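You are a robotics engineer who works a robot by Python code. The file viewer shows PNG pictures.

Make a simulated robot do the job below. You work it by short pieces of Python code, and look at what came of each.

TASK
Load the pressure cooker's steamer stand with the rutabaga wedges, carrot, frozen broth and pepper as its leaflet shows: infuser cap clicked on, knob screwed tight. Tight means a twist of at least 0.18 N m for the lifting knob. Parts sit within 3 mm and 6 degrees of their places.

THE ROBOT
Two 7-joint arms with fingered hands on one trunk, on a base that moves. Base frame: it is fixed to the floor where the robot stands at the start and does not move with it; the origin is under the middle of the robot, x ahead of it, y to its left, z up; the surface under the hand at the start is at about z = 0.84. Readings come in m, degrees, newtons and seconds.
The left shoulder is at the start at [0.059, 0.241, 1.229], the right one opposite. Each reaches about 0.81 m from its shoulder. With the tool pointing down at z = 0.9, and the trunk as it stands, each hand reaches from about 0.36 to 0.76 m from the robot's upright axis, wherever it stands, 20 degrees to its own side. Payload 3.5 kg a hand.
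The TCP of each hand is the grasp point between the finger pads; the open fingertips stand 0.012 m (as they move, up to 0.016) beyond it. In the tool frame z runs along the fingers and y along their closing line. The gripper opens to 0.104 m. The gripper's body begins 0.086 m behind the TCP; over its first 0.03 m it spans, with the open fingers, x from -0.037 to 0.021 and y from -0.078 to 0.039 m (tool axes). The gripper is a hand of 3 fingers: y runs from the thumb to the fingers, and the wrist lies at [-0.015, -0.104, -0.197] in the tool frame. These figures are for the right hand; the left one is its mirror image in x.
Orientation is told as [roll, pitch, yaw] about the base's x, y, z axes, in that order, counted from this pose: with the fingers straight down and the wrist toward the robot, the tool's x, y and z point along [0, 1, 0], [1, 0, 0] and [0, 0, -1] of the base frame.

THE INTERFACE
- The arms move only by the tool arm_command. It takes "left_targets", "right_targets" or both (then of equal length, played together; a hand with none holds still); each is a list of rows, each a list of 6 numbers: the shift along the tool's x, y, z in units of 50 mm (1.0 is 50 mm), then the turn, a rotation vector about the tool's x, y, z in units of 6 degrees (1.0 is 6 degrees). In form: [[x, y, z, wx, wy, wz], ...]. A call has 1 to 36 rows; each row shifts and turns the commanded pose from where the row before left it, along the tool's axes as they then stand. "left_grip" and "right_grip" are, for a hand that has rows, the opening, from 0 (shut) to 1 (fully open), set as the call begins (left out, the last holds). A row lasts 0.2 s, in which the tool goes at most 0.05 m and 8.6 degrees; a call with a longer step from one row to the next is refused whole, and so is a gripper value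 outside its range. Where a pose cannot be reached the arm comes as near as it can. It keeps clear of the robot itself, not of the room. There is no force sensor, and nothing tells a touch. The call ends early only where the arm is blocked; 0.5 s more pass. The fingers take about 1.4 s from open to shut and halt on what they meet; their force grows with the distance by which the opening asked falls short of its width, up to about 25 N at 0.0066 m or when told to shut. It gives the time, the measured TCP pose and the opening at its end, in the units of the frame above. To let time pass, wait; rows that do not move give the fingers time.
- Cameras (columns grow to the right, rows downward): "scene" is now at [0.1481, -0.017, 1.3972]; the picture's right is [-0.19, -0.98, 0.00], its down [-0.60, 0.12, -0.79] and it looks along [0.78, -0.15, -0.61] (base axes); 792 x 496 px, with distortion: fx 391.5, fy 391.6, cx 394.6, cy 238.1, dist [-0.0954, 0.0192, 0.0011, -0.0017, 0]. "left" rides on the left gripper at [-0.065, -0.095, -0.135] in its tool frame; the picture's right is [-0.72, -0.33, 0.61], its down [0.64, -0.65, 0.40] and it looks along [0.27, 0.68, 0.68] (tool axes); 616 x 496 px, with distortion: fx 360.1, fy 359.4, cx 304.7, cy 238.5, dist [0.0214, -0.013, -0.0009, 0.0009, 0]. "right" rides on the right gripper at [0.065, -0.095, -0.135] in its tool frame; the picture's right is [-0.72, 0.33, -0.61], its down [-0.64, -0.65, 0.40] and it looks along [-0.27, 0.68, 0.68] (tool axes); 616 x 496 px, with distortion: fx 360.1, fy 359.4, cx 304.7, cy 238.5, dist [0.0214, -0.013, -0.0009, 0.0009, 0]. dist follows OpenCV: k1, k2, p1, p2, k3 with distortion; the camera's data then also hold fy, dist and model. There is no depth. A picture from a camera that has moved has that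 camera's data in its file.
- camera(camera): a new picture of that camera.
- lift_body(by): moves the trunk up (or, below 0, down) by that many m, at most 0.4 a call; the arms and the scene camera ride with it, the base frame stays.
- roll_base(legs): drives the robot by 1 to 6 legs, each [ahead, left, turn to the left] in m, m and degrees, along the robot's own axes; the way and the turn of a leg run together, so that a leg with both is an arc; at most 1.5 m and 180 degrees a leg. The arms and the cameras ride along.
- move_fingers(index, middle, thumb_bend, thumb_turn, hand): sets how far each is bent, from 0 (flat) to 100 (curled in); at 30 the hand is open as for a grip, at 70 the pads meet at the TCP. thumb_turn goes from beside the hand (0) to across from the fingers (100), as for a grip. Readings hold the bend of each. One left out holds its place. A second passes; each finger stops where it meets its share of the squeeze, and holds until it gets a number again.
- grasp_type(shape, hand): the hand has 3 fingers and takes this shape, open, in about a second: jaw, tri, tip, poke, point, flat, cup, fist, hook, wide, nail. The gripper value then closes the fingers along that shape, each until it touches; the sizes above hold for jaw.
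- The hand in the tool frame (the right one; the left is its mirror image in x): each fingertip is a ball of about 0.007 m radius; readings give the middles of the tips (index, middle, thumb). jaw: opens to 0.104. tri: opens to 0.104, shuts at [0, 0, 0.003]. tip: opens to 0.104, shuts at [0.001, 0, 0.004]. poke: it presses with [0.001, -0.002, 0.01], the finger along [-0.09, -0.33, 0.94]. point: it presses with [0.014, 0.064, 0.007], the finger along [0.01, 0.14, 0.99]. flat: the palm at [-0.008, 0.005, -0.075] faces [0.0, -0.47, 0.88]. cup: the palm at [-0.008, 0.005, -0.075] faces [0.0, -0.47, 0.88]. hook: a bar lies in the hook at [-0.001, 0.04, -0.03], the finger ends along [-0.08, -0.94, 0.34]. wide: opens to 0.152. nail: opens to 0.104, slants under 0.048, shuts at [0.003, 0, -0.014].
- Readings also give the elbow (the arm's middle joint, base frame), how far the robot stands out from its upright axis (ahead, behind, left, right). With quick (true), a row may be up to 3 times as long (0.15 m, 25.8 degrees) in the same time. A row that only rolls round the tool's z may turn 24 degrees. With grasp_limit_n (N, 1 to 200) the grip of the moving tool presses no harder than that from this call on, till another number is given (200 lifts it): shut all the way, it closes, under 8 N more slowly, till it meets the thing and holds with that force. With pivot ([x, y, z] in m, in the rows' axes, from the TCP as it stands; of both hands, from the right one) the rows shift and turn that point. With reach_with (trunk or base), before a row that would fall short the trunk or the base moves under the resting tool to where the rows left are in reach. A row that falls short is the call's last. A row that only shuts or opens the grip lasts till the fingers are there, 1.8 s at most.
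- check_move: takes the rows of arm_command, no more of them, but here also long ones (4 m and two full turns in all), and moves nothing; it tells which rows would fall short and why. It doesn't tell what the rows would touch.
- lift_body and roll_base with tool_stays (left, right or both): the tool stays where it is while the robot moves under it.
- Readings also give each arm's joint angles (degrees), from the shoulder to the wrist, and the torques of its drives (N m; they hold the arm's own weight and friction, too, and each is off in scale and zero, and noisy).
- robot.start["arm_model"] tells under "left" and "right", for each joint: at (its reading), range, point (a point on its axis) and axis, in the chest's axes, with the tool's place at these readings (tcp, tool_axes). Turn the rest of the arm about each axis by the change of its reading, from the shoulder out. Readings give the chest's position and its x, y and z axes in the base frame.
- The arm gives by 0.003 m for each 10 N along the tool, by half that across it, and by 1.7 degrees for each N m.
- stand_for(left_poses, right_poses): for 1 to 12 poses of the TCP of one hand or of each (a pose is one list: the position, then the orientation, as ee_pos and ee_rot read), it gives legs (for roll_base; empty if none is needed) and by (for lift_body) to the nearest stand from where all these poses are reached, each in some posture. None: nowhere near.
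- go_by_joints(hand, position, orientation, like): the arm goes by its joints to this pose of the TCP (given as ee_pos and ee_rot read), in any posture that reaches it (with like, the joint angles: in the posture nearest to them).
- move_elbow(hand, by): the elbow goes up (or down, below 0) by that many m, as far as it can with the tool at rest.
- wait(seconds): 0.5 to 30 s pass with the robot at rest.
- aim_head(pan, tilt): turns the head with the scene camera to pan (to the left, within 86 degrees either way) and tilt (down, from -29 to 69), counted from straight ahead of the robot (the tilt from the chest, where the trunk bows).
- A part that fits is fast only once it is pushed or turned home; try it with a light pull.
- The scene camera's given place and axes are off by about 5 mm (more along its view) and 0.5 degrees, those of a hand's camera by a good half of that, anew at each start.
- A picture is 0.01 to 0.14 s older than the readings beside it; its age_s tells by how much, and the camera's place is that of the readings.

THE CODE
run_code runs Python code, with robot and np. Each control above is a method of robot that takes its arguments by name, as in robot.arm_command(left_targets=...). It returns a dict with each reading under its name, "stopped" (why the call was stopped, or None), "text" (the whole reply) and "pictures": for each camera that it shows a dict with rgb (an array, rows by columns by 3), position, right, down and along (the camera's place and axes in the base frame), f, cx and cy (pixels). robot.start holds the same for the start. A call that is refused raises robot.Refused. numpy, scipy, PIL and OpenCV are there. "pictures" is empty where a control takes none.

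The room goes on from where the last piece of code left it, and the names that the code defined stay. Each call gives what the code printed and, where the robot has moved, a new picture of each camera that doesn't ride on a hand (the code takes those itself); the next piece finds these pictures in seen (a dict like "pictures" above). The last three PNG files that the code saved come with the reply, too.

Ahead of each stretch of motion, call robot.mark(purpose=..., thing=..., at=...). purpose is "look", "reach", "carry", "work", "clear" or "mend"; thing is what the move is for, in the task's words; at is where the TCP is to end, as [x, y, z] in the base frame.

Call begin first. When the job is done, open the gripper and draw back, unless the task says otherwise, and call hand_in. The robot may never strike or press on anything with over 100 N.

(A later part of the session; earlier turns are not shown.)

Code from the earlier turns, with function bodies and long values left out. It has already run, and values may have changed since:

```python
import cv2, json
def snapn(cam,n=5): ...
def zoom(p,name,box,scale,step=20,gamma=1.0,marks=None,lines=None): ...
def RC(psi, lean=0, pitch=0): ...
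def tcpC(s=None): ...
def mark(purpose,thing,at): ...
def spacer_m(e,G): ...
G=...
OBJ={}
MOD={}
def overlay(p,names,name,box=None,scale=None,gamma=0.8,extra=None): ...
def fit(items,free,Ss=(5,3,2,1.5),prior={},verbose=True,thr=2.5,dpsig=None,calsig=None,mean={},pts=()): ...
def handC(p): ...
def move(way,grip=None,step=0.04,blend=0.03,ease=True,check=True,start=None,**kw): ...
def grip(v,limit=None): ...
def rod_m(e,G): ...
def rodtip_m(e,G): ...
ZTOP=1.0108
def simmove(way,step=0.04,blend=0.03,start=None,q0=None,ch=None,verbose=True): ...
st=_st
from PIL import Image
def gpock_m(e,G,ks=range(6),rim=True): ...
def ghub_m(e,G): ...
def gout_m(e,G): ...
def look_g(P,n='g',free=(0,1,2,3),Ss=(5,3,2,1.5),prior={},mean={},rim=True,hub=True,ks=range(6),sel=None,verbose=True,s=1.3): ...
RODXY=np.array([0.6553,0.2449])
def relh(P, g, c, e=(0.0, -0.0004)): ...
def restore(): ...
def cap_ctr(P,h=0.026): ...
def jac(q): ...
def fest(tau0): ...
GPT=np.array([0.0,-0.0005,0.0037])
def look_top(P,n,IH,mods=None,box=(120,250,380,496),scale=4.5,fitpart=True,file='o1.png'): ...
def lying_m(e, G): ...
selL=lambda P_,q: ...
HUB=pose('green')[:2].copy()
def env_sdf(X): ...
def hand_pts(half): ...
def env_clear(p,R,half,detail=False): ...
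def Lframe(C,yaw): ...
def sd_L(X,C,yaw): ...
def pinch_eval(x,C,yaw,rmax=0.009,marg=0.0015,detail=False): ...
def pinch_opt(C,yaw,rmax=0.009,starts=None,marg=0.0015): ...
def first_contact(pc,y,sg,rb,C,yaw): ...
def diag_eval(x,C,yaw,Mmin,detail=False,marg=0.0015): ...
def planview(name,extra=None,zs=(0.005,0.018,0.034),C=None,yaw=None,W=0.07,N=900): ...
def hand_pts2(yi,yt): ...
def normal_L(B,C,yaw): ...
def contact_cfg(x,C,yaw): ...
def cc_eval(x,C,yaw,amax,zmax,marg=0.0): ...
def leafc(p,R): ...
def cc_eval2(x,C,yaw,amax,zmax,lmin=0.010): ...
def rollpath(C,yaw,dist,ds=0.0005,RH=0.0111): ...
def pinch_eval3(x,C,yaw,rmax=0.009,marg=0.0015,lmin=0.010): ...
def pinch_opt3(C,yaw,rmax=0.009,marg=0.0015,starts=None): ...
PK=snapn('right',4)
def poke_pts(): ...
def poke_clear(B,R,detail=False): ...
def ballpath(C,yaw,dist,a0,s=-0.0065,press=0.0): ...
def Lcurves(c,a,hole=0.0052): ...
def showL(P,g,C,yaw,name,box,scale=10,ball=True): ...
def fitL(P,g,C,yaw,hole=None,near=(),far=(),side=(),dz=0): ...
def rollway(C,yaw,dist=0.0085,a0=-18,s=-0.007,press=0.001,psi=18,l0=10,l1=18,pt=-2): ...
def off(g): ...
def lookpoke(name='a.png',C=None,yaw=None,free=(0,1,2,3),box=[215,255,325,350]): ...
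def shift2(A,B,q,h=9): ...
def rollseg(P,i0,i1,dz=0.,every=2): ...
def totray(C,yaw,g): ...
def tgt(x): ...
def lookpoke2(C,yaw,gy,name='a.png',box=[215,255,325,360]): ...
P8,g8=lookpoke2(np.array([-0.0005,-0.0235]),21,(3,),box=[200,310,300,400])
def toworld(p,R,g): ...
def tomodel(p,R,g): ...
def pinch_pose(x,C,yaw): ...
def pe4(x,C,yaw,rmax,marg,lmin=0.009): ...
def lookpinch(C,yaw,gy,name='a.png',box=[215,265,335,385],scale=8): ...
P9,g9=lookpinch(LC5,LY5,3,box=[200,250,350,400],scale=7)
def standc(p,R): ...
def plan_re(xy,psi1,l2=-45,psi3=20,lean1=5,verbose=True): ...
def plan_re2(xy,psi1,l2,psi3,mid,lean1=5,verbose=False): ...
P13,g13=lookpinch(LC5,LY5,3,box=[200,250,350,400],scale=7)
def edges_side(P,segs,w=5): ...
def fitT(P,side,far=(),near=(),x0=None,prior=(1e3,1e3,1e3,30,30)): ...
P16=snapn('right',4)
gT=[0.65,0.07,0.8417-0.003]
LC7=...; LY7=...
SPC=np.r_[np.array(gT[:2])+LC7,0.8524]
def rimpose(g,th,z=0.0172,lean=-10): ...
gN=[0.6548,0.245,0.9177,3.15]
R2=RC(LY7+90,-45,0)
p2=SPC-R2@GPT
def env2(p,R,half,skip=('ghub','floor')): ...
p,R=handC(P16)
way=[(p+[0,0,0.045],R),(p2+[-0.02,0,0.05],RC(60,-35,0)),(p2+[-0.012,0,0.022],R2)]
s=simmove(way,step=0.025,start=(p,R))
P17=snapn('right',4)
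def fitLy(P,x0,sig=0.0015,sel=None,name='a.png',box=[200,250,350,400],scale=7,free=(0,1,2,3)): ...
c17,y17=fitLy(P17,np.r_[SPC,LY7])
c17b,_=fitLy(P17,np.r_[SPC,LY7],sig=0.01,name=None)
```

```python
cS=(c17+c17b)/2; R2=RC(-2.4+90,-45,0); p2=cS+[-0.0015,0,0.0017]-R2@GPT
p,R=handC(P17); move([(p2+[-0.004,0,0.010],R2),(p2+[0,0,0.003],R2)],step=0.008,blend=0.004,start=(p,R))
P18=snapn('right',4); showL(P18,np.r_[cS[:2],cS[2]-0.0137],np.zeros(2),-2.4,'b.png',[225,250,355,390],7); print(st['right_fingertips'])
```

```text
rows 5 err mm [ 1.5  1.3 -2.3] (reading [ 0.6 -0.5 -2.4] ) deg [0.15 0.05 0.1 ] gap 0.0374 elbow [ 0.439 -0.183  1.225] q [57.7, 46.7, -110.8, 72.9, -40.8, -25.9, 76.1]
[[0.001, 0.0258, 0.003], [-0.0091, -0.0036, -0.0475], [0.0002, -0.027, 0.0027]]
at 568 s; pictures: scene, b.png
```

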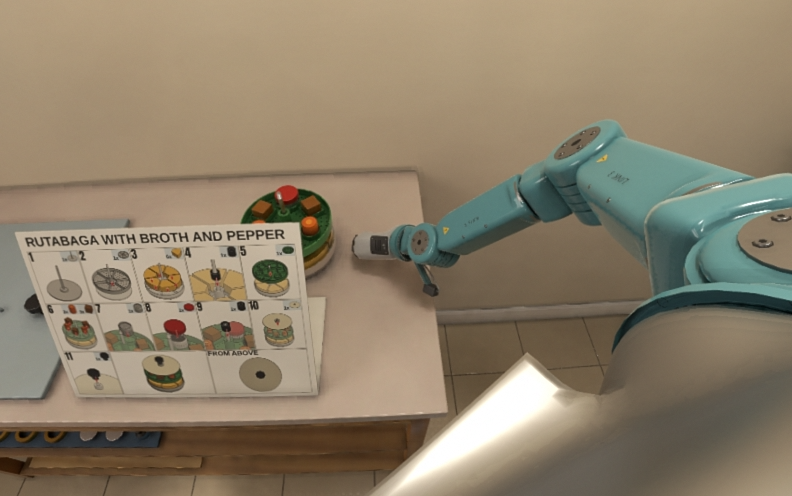

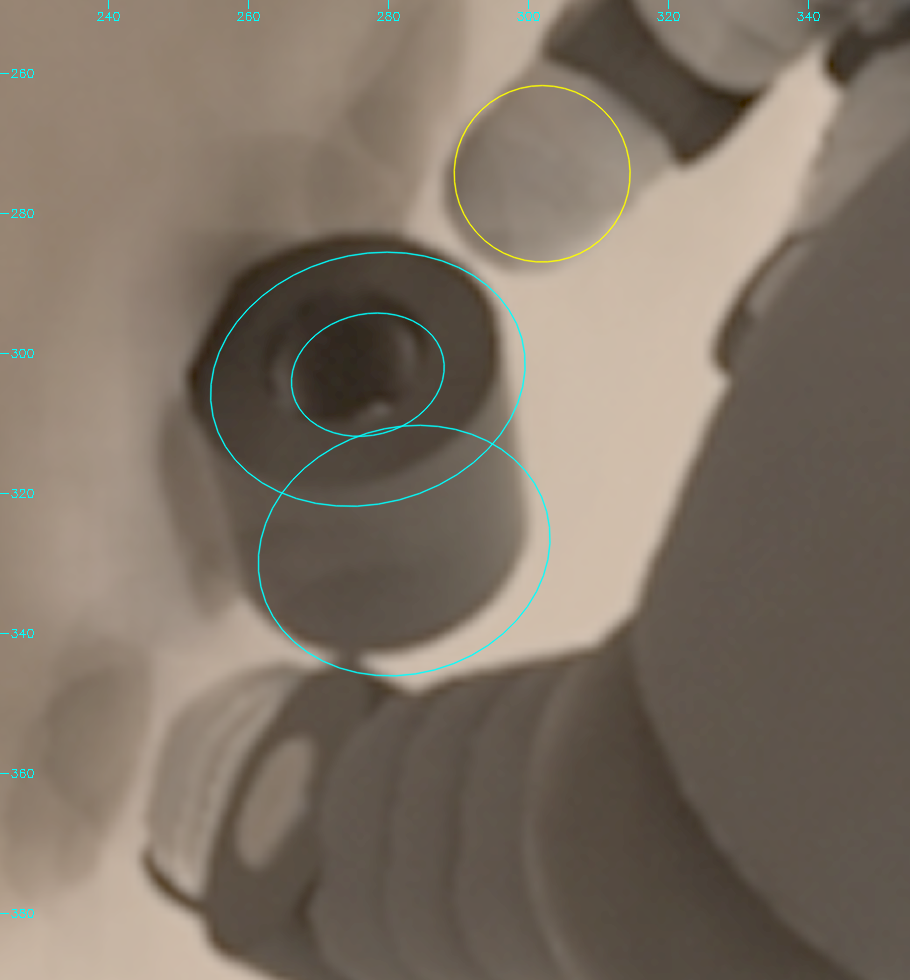

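```python
x0=np.r_[cS+[-0.0012,0.0006,-0.0014],-2.4]
c18,y18=fitLy(P18,x0,box=[225,250,355,390]); c18b,_=fitLy(P18,x0,sig=0.01,name=None)
```

```text
L0=653.71(0.65) L1=72.80(0.40) L2=839.26(0.26) L3=-2.13(1.22)
  n,med 239:L:32:0.17
c [0.6537 0.0728 0.8499] yaw -2.1 minus pinch (world) [-0.5 -0.5 -4.3] in tool [ 3.3 -1.   6.4]
L0=654.22(0.78) L1=73.10(0.47) L2=839.09(0.31) L3=-2.37(1.28)
  n,med 239:L:32:0.19
c [0.6542 0.0731 0.8498] yaw -2.4 minus pinch (world) [ 0.  -0.2 -4.5] in tool [ 3.1 -0.7  6.9]
at 568 s; pictures: a.png
```

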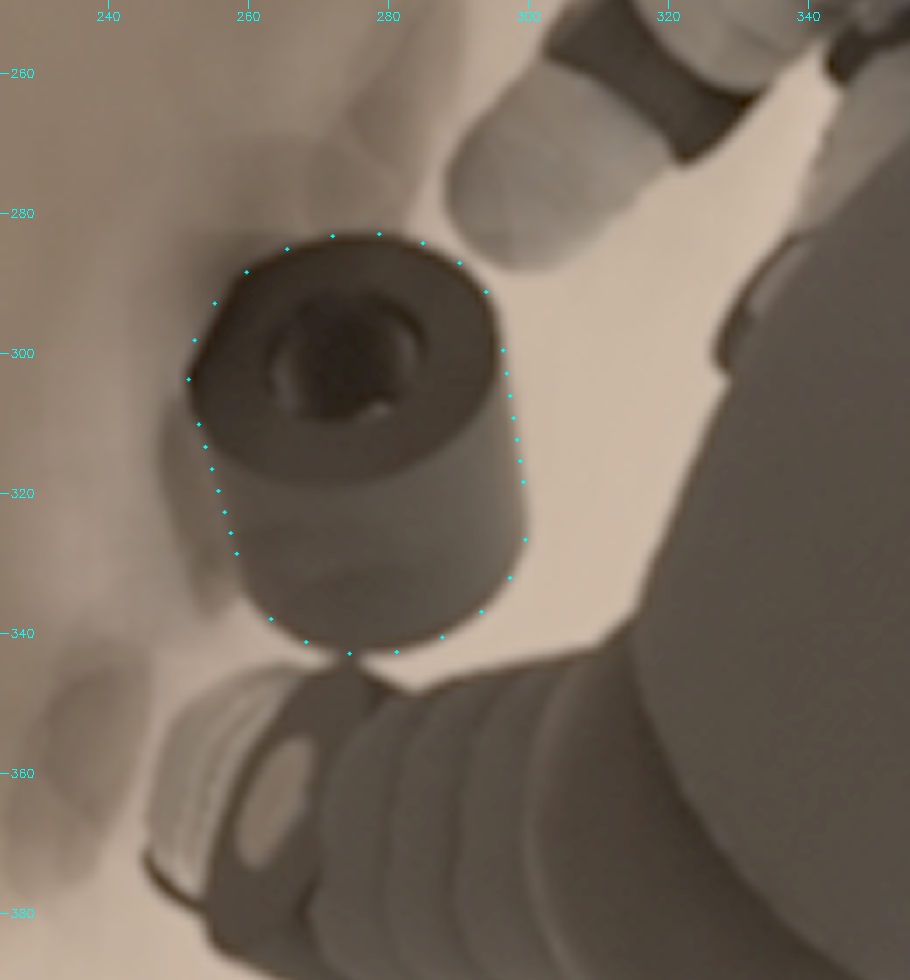

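```python
p,R=handC(P18); move([(p+[-0.0015,0,-0.0036],R)],step=0.003,start=(p,R))
P19=snapn('right',4); p,R=handC(P19); x0=np.r_[p+R@GPT+[0.001,-0.0003,-0.001],-2.3]
c19,y19=fitLy(P19,x0,sig=0.003,box=[225,250,355,390]); print(st['right_fingertips'])
```

```text
rows 2 err mm [-0.5 -0.2  1.8] (reading [-0.  -1.  -1.4] ) deg [0.06 0.04 0.02] gap 0.0374 elbow [ 0.44  -0.183  1.221] q [57.0, 46.4, -110.4, 72.4, -41.5, -26.0, 76.6]
L0=654.75(0.86) L1=73.25(0.56) L2=841.30(0.34) L3=-2.33(1.45)
  n,med 240:L:25:0.13
c [0.6548 0.0733 0.852 ] yaw -2.3 minus pinch (world) [ 2.6  0.2 -0.4] in tool [-1.5 -0.2  5.8]
[[0.001, 0.0258, 0.003], [-0.0091, -0.0036, -0.0475], [0.0002, -0.027, 0.0027]]
at 569 s; pictures: scene, a.png
```

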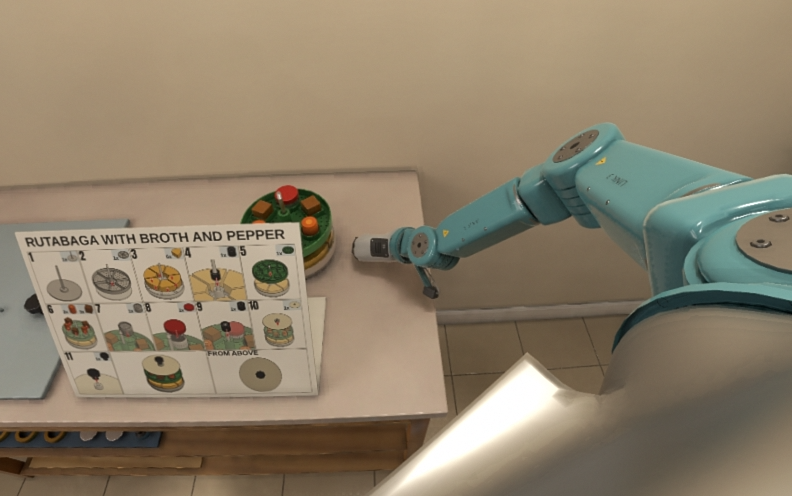

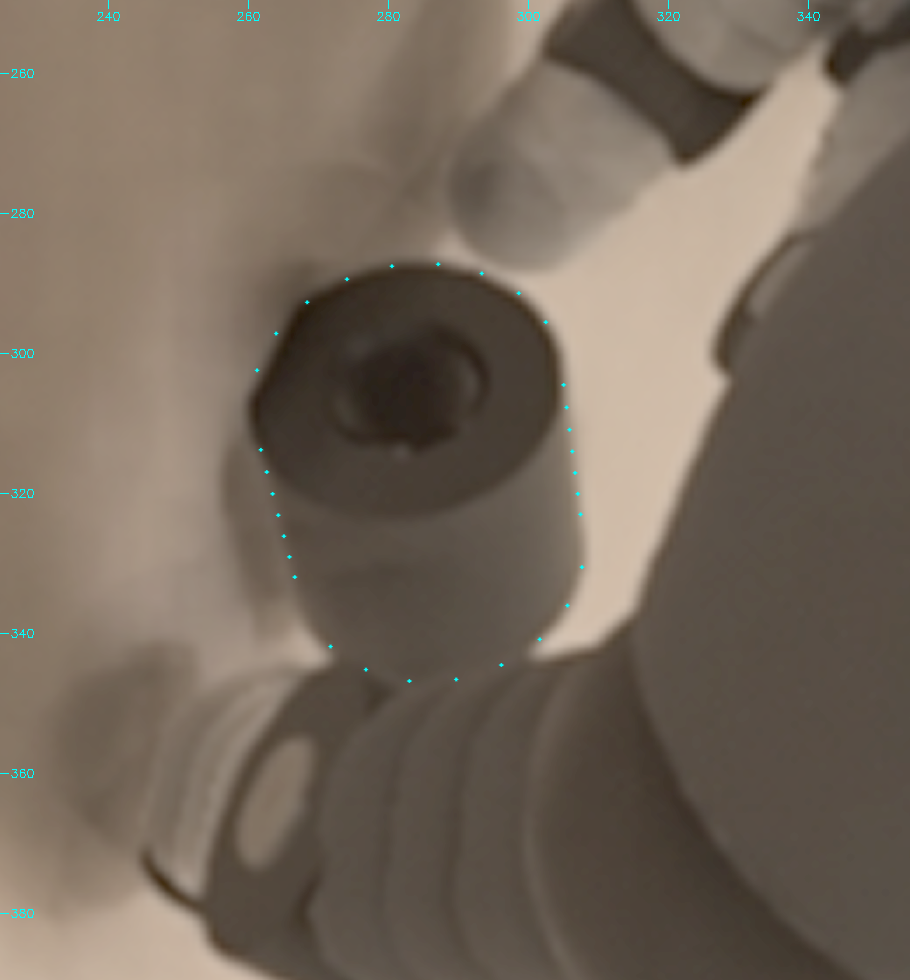

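```python
grip(0,6)
P20=snapn('right',4); p,R=handC(P20); x0=np.r_[p+R@GPT+[0.0026,0,-0.0004],-2.3]
selS=lambda q:(q[:,1]<322)|(q[:,0]>290)&(q[:,1]<325)
c20,y20=fitLy(P20,x0,sig=0.002,box=[225,250,355,390])
```

```text
gap 0.0156 bend [65.0, 95.0, 63.0, 100.0] tips [[0.0, 0.0129, 0.0047], [-0.0094, -0.0025, -0.0508], [-0.0001, -0.0171, 0.0032]]
L0=654.94(1.04) L1=72.61(0.74) L2=841.17(0.44) L3=-0.31(2.47)
  n,med 241:L:14:0.20
c [0.6549 0.0726 0.8518] yaw -0.3 minus pinch (world) [ 2.4 -0.3 -0.8] in tool [-1.2 -0.7  6. ]
at 570 s; pictures: scene, a.png
```

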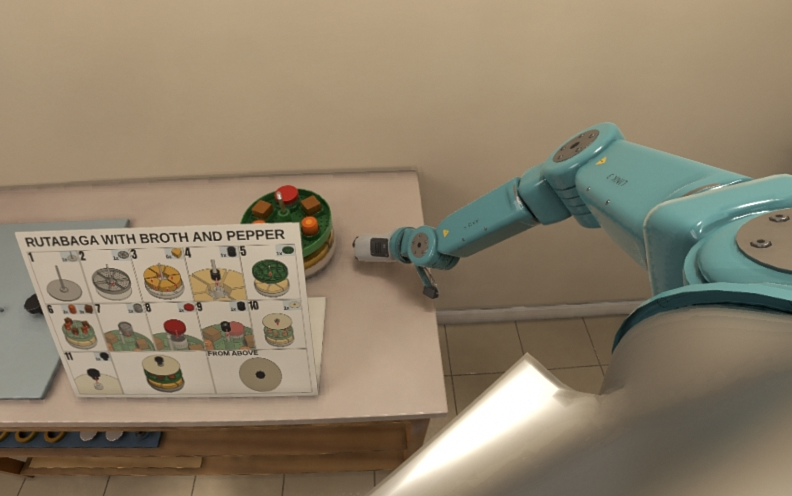

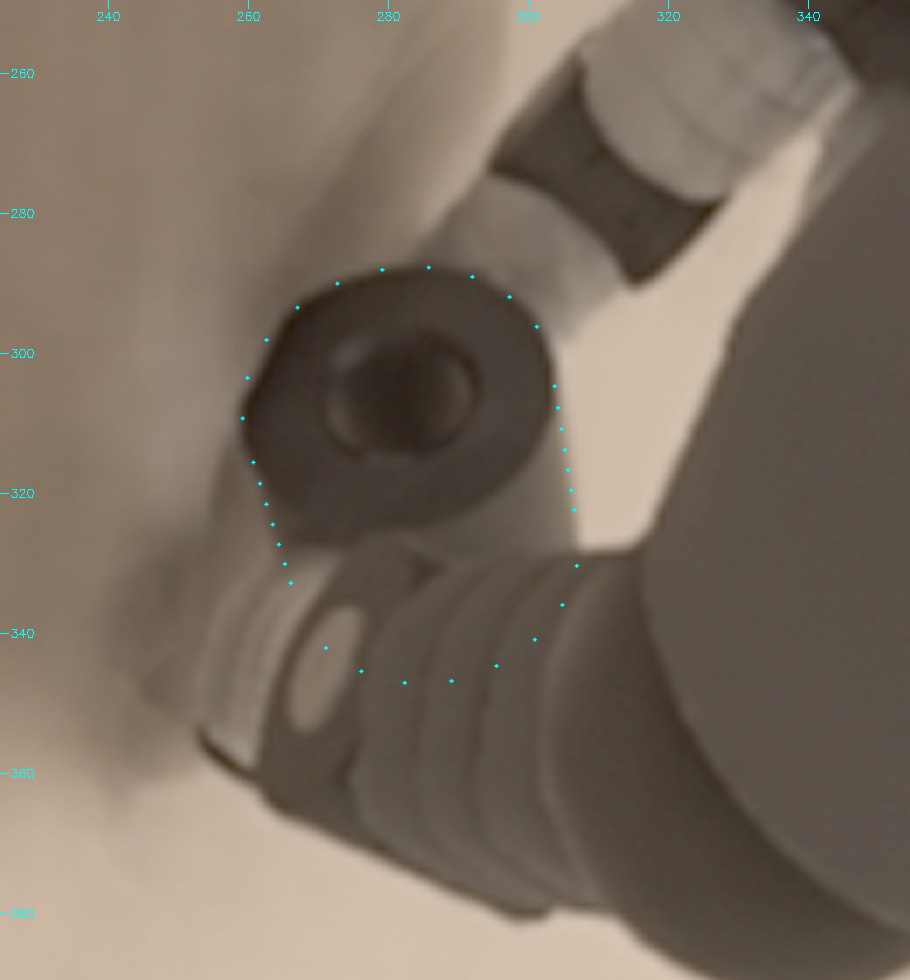

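```python
p,R=handC(P20); move([(p+[0,0,0.02],R)],step=0.012,start=(p,R))
P21=snapn('right',4); p,R=handC(P21); x0=np.r_[p+R@GPT+[0.0026,0,-0.0006],-2.3]
c21,y21=fitLy(P21,x0,sig=0.002,box=[225,250,355,390]); print(st['right_fingertips'])
for psi3 in(-3,3,8):
    R3=RC(psi3,45,0); p3=np.r_[HUB,ZTOP+0.02]-R3@np.array([-0.0013,-0.0005,0.0058])
    w3=[(p+[0,0,0.04],R),(np.r_[0.65,0.10,1.02],RC(25,0)),(p3+[0,0,0.012],R3)]; s3=simmove(w3,step=0.03,start=(p,R)); print(min(standc(*x) for x in s3['poses']),len(s3['poses'])); simmove([(p3-[0,0,0.062],R3)],start=w3[-1],q0=s3['q'])
```

```text
rows 3 err mm [-1.2  0.2 -1.5] (reading [-0.2 -0.8 -4.1] ) deg [-0.09 -0.01  0.03] gap 0.0128 elbow [ 0.444 -0.195  1.236] q [60.2, 49.0, -111.9, 77.6, -36.4, -26.9, 71.8]
L0=653.44(1.01) L1=72.31(0.74) L2=859.69(0.44) L3=-1.64(2.40)
  n,med 242:L:14:0.11
c [0.6534 0.0723 0.8704] yaw -1.6 minus pinch (world) [ 2.1 -0.8 -0.8] in tool [-1.  -1.2  5.8]
[[0.0004, 0.0131, 0.0048], [-0.0084, -0.0031, -0.0589], [-0.0001, -0.0171, 0.0032]]
sim q [ 67.  44. -88.  85.  19. -39. 131.] err 0.0000 margin 29 (j3) leaf 0.050 wall 0.186 q2max 53 dq 6 elb [ 0.46 -0.16  1.26]
(np.float64(0.01), np.float64(0.096)) 29
sim q [ 59.  38. -86.  74.   7. -31. 137.] err 0.0000 margin 35 (j7) leaf 0.027 wall 0.186 q2max 44 dq 5 elb [ 0.45 -0.14  1.22]
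sim q [ 68.  45. -88.  83.  24. -31. 122.] err 0.0000 margin 29 (j3) leaf 0.050 wall 0.183 q2max 53 dq 6 elb [ 0.46 -0.16  1.26]
(np.float64(0.01), np.float64(0.096)) 28
sim q [ 58.  39. -84.  71.  13. -24. 127.] err 0.0000 margin 45 (j7) leaf 0.038 wall 0.183 q2max 45 dq 6 elb [ 0.45 -0.14  1.22]
sim q [ 69.  45. -89.  80.  32. -25. 112.] err 0.0000 margin 29 (j3) leaf 0.050 wall 0.181 q2max 53 dq 6 elb [ 0.46 -0.16  1.27]
(np.float64(0.01), np.float64(0.096)) 28
sim q [ 59.  39. -85.  68.  23. -17. 116.] err 0.0000 margin 56 (j7) leaf 0.043 wall 0.181 q2max 45 dq 6 elb [ 0.45 -0.14  1.22]
at 571 s; pictures: scene, a.png
```

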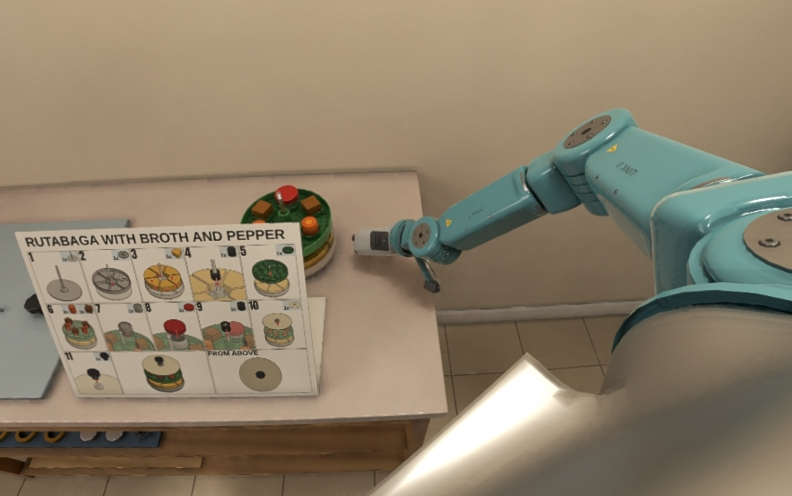

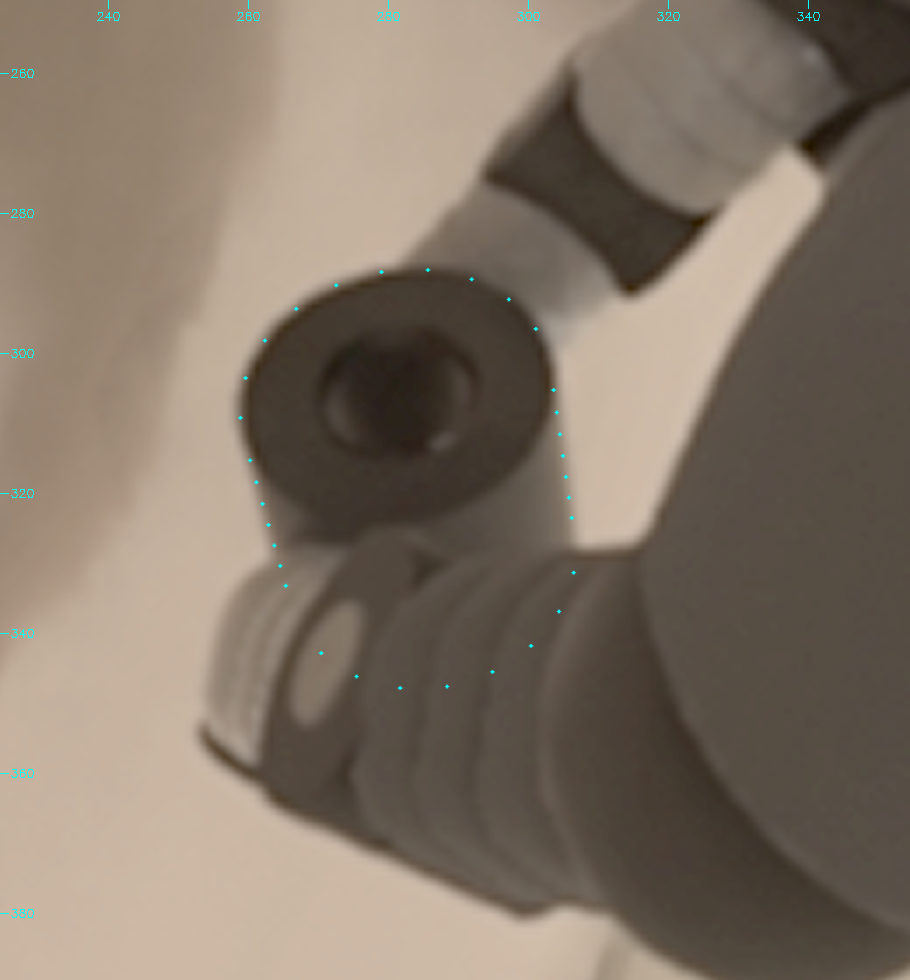

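```python
CT2=np.array([-0.0011,-0.0009,0.0059]); R3=RC(5,45,0); p3=np.r_[RODXY,ZTOP+0.0101+0.009]-R3@CT2
mark('carry','second spacer',np.r_[RODXY,0.972])
p,R=handC(P21)
w3=[(p+[0,0,0.04],R),(np.r_[0.65,0.10,1.025],RC(25,0)),(p3+[0,-0.02,0.016],R3),(p3,R3)]; s3=simmove(w3,step=0.03,start=(p,R))
print([round(float(np.hypot(np.linalg.norm((p_+R_@CT2)[:2]-RODXY),max(0,(p_+R_@CT2)[2]-ZTOP))),3) for p_,R_ in s3['poses']][-10:])
move(w3,step=0.03,start=(p,R))
P22=snapn('right',4); Image.fromarray(P22['rgb']).resize((1232,992),Image.BICUBIC).save('b.png'); zoom(P22,'a.png',[225,260,355,400],7,gamma=0.6); print(st['right_fingertips'])
```

```text
sim q [ 67.  44. -88.  80.  25. -27. 119.] err 0.0001 margin 29 (j3) leaf 0.052 wall 0.181 q2max 53 dq 6 elb [ 0.46 -0.16  1.26]
[0.119, 0.107, 0.094, 0.082, 0.071, 0.06, 0.051, 0.043, 0.029, 0.019]
rows 28 err mm [-0.5 -0.7 -2.3] (reading [ 0.5  1.7 -2.3] ) deg [ 0.05 -0.23  0.09] gap 0.0128 elbow [ 0.461 -0.158  1.264] q [66.8, 44.0, -88.5, 79.1, 24.4, -26.5, 120.2]
[[0.0004, 0.0131, 0.0048], [-0.0084, -0.0031, -0.0589], [-0.0001, -0.0171, 0.0032]]
at 577 s; pictures: scene, b.png, a.png
```

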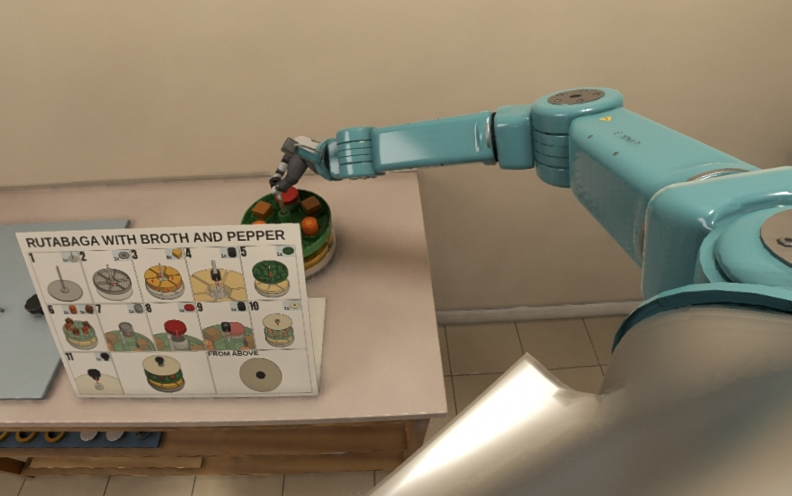

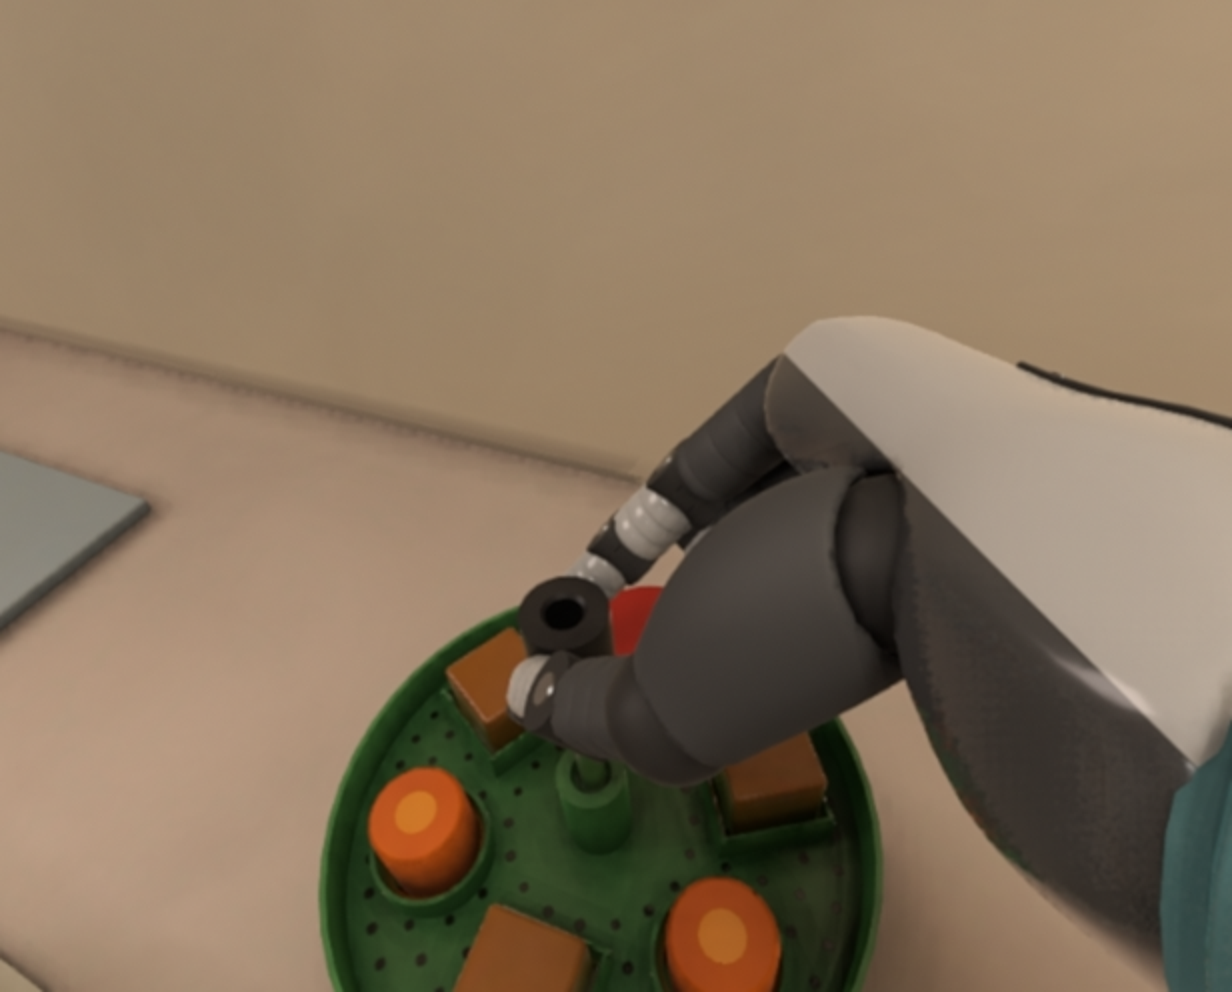

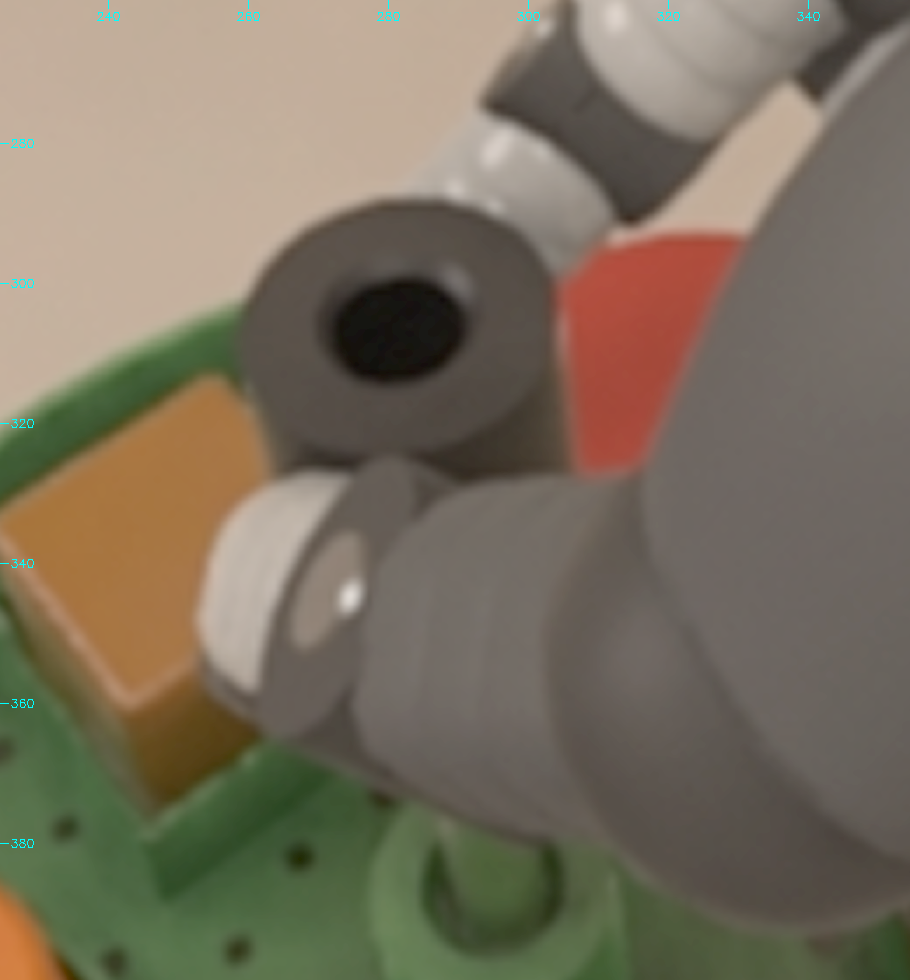

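```python
def rodrel(P,g):
    OBJ['stand']=[g[0],g[1],g[2]-0.9178+ZTOP-G['r_h'],0,0,0]
    selr=lambda P_,q:(P_[:,2]>0.965)
    fit([(P,'stand',rod_m,selr),(P,'stand',rodtip_m,selr)],[('stand',0),('stand',1)],Ss=(3,2,1.5),prior={('stand',0):0.001,('stand',1):0.001},verbose=False)
    return (np.array(OBJ['stand'][:2])-g[:2])*1000
for PP,g in((P8,g8),(P9,g9),(P13,g13),(PK,OBJ['g0'])): print(rodrel(PP,g).round(2))
OBJ['g']=[0.6548,0.245,0.9177,3.15,0.,0.]
hm=lambda P_,q:~(((q[:,0]>250)&(q[:,1]<395)&(q[:,1]>250))|(q[:,0]>380)&(q[:,1]<420))
look_g(P22,'g',free=range(6),Ss=(6,4,2.5,1.5),prior={('g',0):0.003,('g',1):0.003,('g',4):0.3,('g',5):0.3,('g',3):2},sel=hm); g22=list(OBJ['g'])
p,R=handC(P22); OBJ['sp']=[*(p+R@CT2-[0,0,0.0101]),0.,0.,0.]; MOD['sp']=spacer_m
sp0=list(OBJ['sp'])
fit([(P22,'sp',spacer_m,lambda P_,q:q[:,1]<325)],[('sp',0),('sp',1),('sp',2)],Ss=(2.5,1.5),prior={('sp',0):0.001,('sp',1):0.001,('sp',2):0.001})
print('spacer bottom minus tray centre/rod top',((np.array(sp0[:3])-[g22[0],g22[1],g22[2]-0.9178+ZTOP])*1000).round(1),((np.array(OBJ['sp'][:3])-[g22[0],g22[1],g22[2]-0.9178+ZTOP])*1000).round(1))
overlay(P22,['sp',('g',gpock_m),('g',gout_m),('g',ghub_m)],'a.png',box=[150,270,450,496],scale=4,gamma=0.7);
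```

```text
[ 0.17 -0.88]
[-0.25 -0.74]
[-0.51 -0.51]
[ 0.83 -0.35]
g0=653.60(0.14) g1=245.31(0.16) g2=916.61(0.35) g3=2.93(0.15) g4=-0.08(0.18) g5=0.18(0.22)
  n,med 243r:g:17:0.15 243:g:19:0.17 243:g:14:0.10
sp0=654.77(0.54) sp1=244.45(0.38) sp2=1017.41(0.71)
  n,med 243:sp:9:0.10
spacer bottom minus tray centre/rod top [ 1.2 -1.1  7.9] [ 1.2 -0.9  7.8]
at 577 s; pictures: a.png
```

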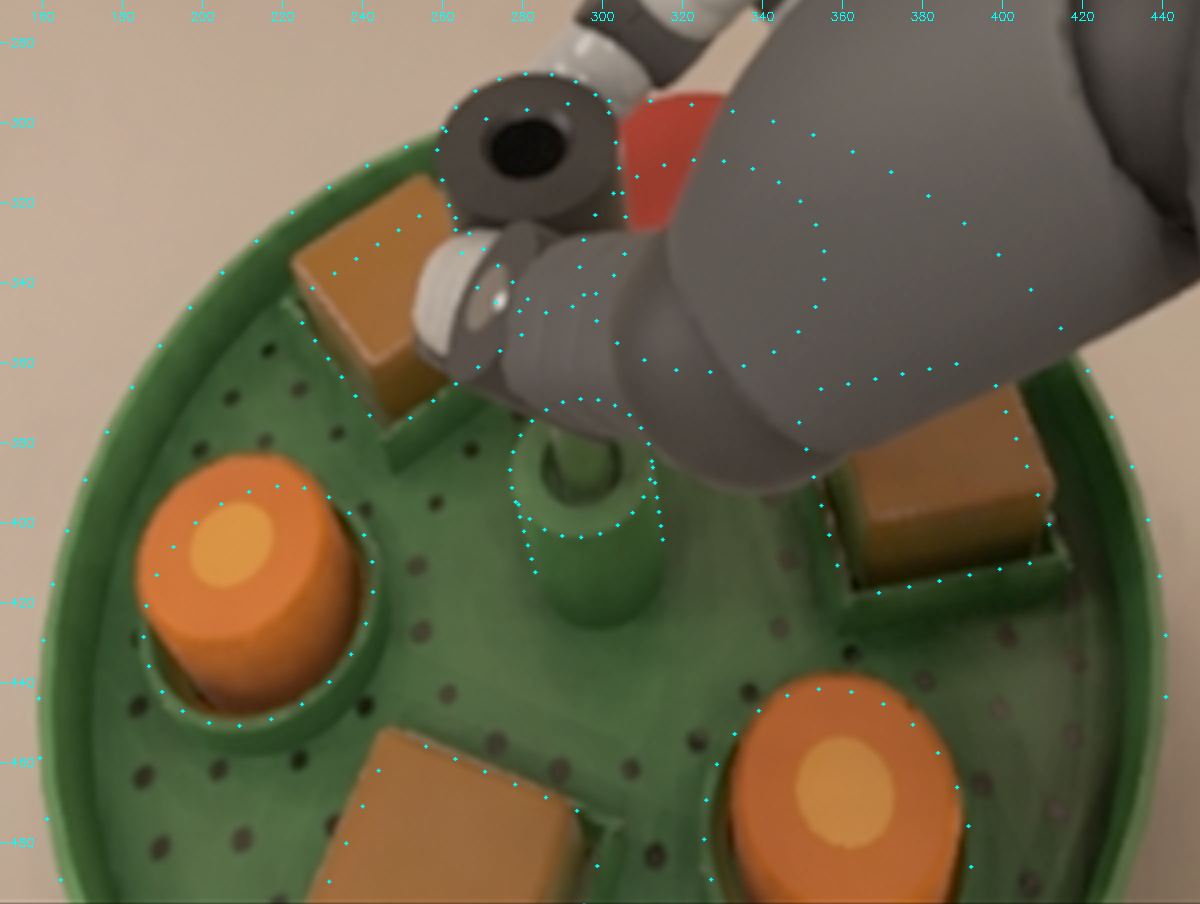

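```python
p,R=handC(P22); move([(p+[-0.0011,0.0004,-0.005],R),(p+[-0.0011,0.0004,-0.017],R)],step=0.004,blend=0.002,start=(p,R))
def looksp(name='a.png'):
    P=snapn('right',4); OBJ['g']=[0.6545,0.245,0.9175,3.0,0.,0.]
    look_g(P,'g',free=range(6),Ss=(6,4,2.5,1.5),prior={('g',0):0.003,('g',1):0.003,('g',4):0.3,('g',5):0.3,('g',3):2},sel=hm2); g=list(OBJ['g']); p,R=handC(P)
    OBJ['sp']=[*(p+R@CT2-[0,0,0.0101]),0.,0.,0.]; print('spacer bottom minus tray centre, above hub top',((np.array(OBJ['sp'][:3])-[g[0],g[1],g[2]+0.0402])*1000).round(1),'shift in hand px',shift2(P22,P,[(281,306),(262,300),(298,293)]).round(1).tolist())
    zoom(P,name,[225,260,355,400],7,gamma=0.6); return P,g
from scipy.spatial import Delaunay
HPOLY=np.array([(250,335),(256,300),(280,280),(310,245),(380,175),(420,155),(616,200),(616,496),(500,440),(450,340),(360,392),(330,395),(262,368)],np.float32)
hm2=lambda P_,q:np.array([cv2.pointPolygonTest(HPOLY,(float(a),float(b)),True)<-2 for a,b in q])
P23,g23=looksp()
```

```text
rows 6 err mm [ 1.1 -0.3 -0.1] (reading [2.7 1.  1.1] ) deg [-0.02 -0.09 -0.03] gap 0.0127 elbow [ 0.456 -0.153  1.25 ] q [64.1, 43.1, -87.0, 77.3, 21.5, -25.5, 121.2]
g0=654.56(0.14) g1=246.22(0.14) g2=915.74(0.29) g3=3.00(0.15) g4=-0.14(0.18) g5=0.12(0.18)
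  n,med 244r:g:15:0.20 244:g:23:0.09 244:g:11:0.10
spacer bottom minus tray centre, above hub top [ 0.2 -1.9 44.5] shift in hand px [[1.600000023841858, -0.6000000238418579], [33.5, -24.100000381469727], [0.5, -0.699999988079071]]
at 578 s; pictures: scene, a.png
```

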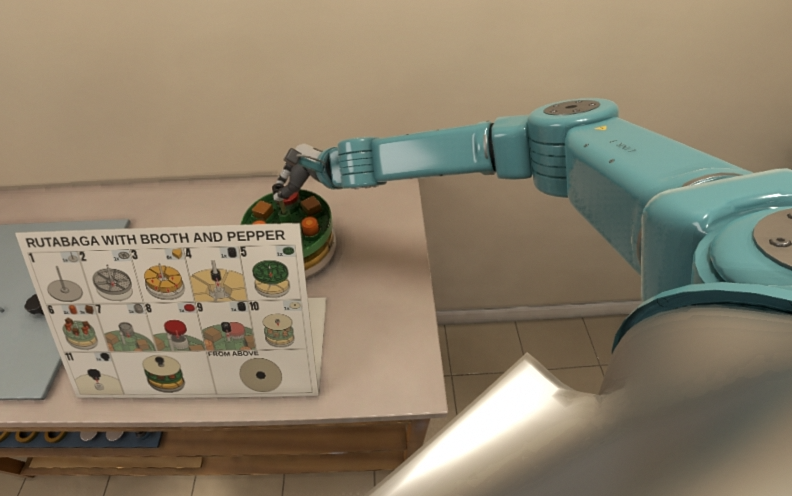

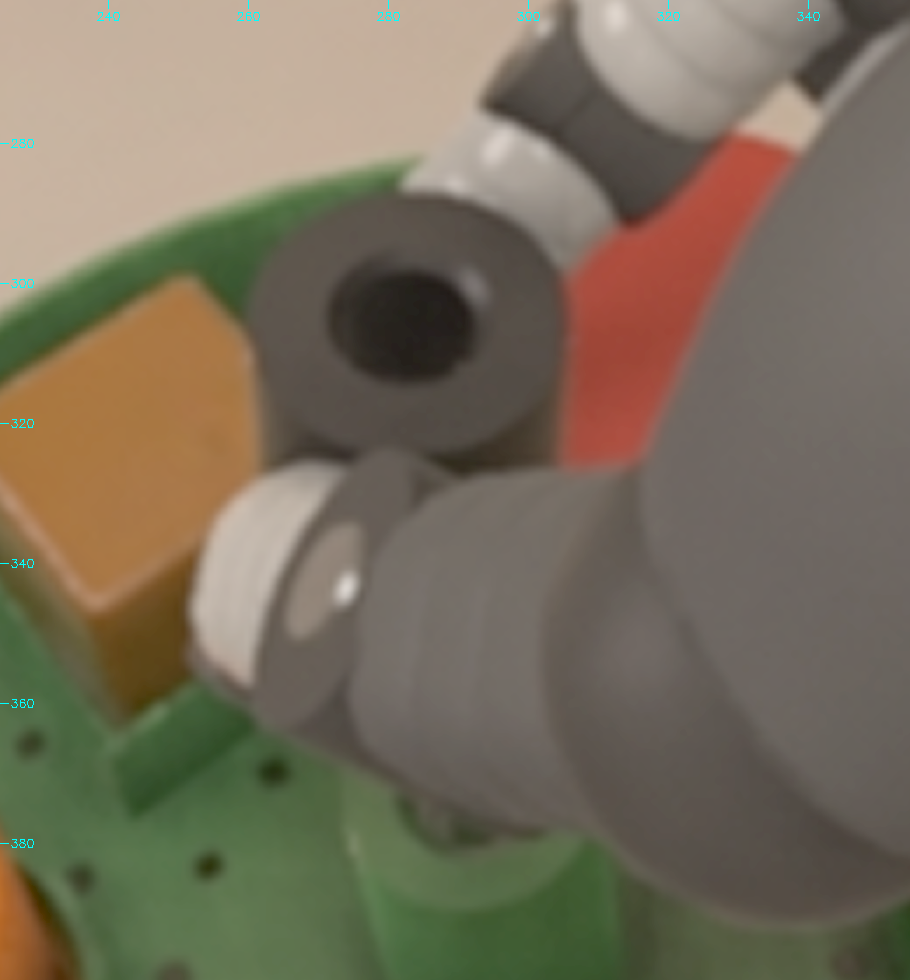

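```python
p,R=handC(P23); move([(p+[0,0.0012,-0.005],R),(p+[0,0.0012,-0.043],R)],step=0.010,blend=0.003,start=(p,R))
P24,g24=looksp(); Image.fromarray(P24['rgb']).resize((1232,992),Image.BICUBIC).save('b.png')
```

```text
rows 6 err mm [-0.5 -0.7 -0.9] (reading [ 0.5 -0.1 -0.3] ) deg [-0.1   0.01  0.08] gap 0.0126 elbow [ 0.446 -0.139  1.221] q [57.9, 38.5, -83.6, 68.7, 16.0, -20.5, 122.2]
g0=654.17(0.10) g1=245.75(0.15) g2=916.60(0.28) g3=3.06(0.11) g4=-0.05(0.20) g5=0.22(0.16)
  n,med 245r:g:17:0.13 245:g:26:0.17 245:g:0:-1.00
spacer bottom minus tray centre, above hub top [ 0.2 -0.9 -0.3] shift in hand px [[-25.799999237060547, -5.199999809265137], [-102.19999694824219, 11.300000190734863], [-105.19999694824219, -9.5]]
at 580 s; pictures: scene, a.png, b.png
```

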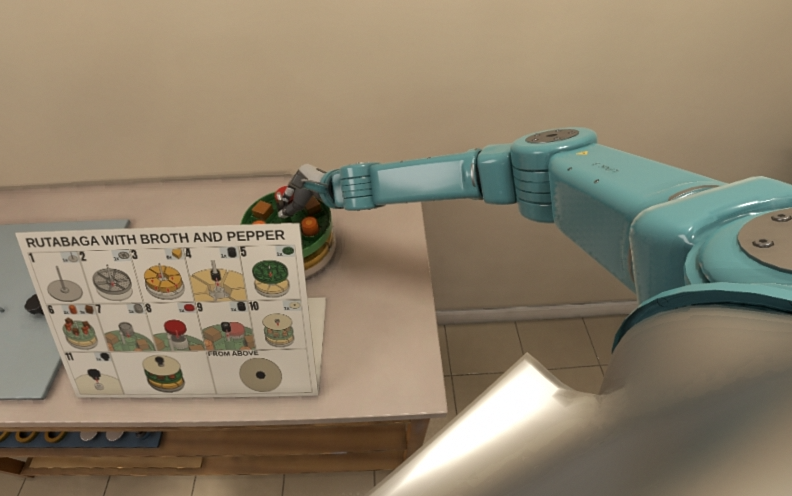

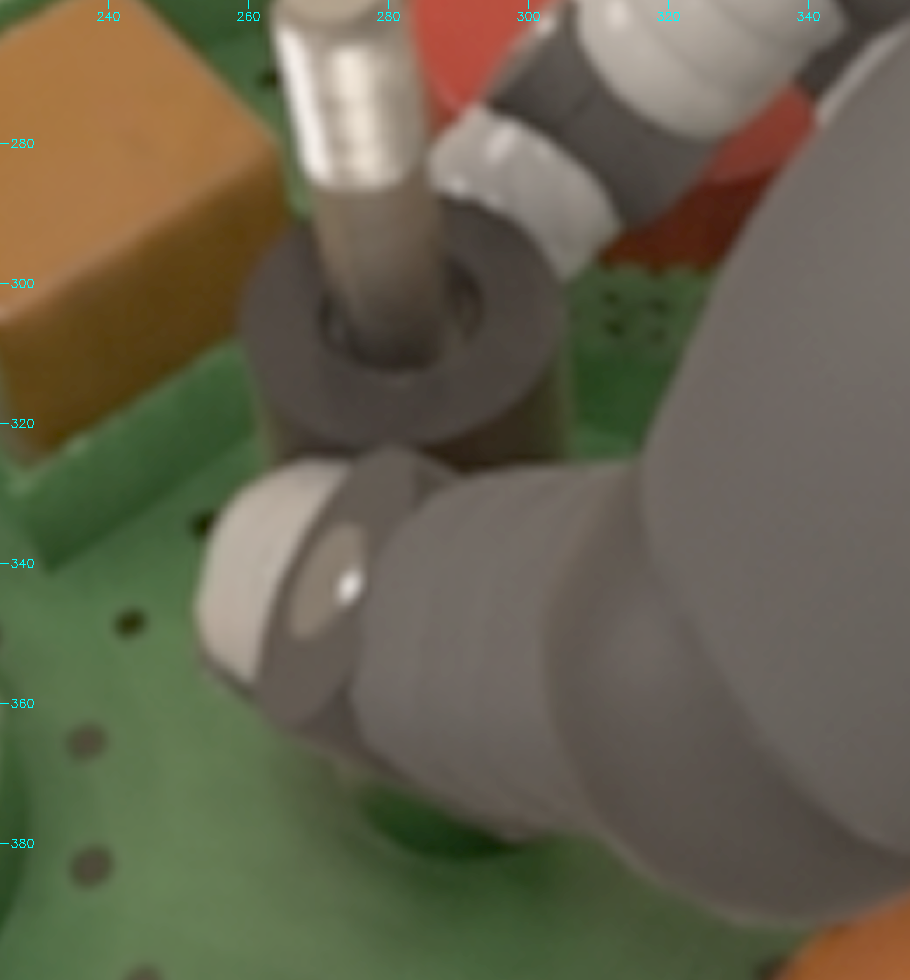

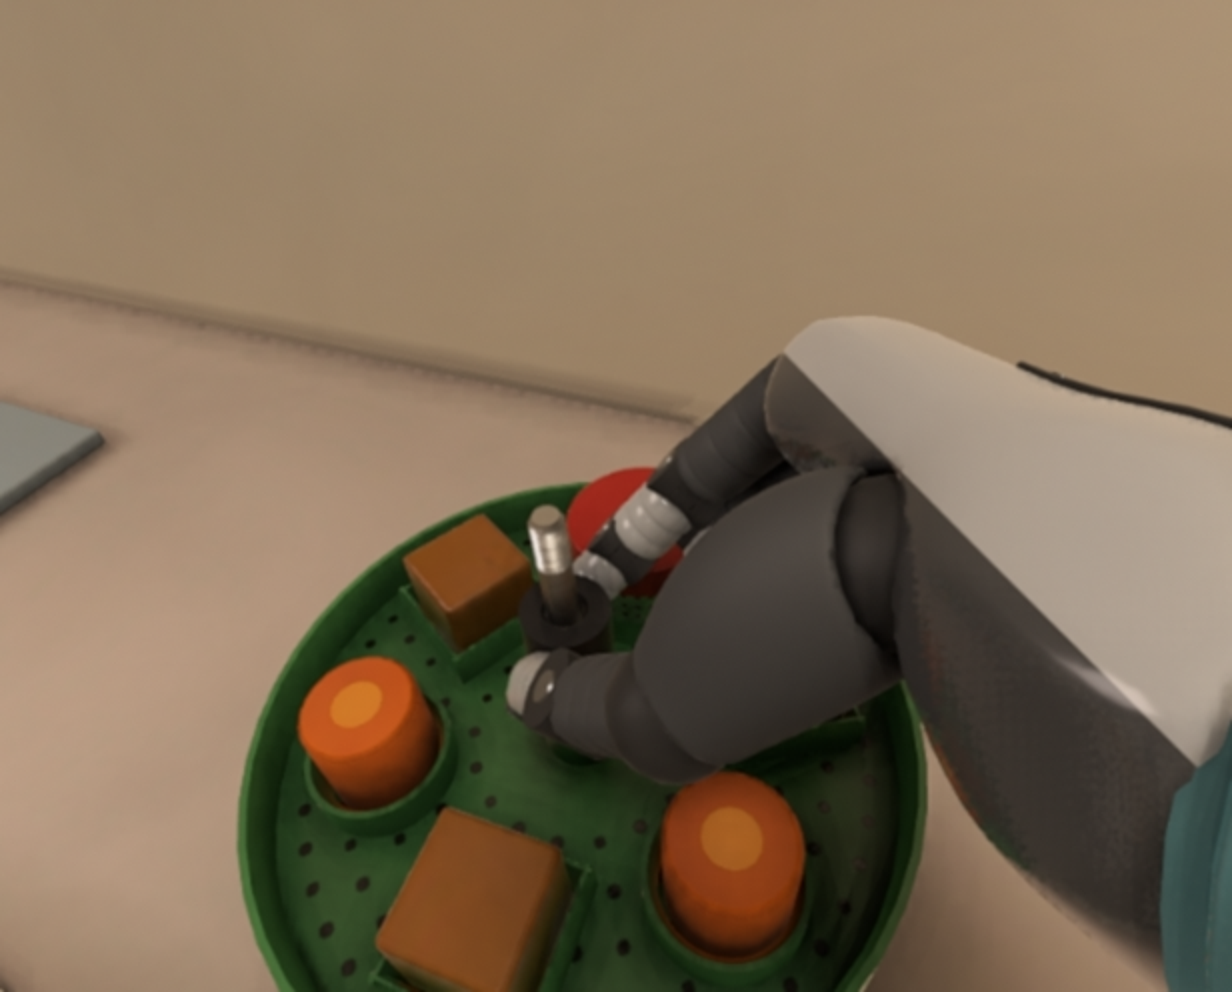

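```python
p,R=handC(P24); mark('clear','second spacer',p)
grip(0.25)
P25=snapn('right',4); zoom(P25,'a.png',[225,260,355,400],7,gamma=0.6)
for psi in(5,0,-5):
    for z in(0.954,0.9555):
        Rh=RC(psi,45); print(psi,z,env2(*tomodel(np.r_[g24[:2],z-0.9178+g24[2]]-Rh@GPT,Rh,g24),0.0135),env2(*tomodel(np.r_[g24[:2],z-0.9178+g24[2]]-Rh@GPT,Rh,g24),0.0135,skip=('ghub','floor','cap','inf')))
```

```text
gap 0.0267 bend [59.0, 94.0, 60.0, 100.0] tips [[-0.0008, 0.0211, 0.0043], [-0.0091, -0.0041, -0.0482], [0.001, -0.0212, 0.0038]]
5 0.954 (0.8, 'index', 'cap') (9.3, 'thumb', 'rod')
5 0.9555 (1.7, 'index', 'cap') (9.3, 'thumb', 'rod')
0 0.954 (1.4, 'index', 'cap') (9.2, 'thumb', 'rod')
0 0.9555 (2.2, 'index', 'cap') (9.2, 'thumb', 'rod')
-5 0.954 (2.4, 'index', 'cap') (9.2, 'thumb', 'c1')
-5 0.9555 (3.0, 'index', 'cap') (9.2, 'thumb', 'rod')
at 581 s; pictures: scene, a.png
```

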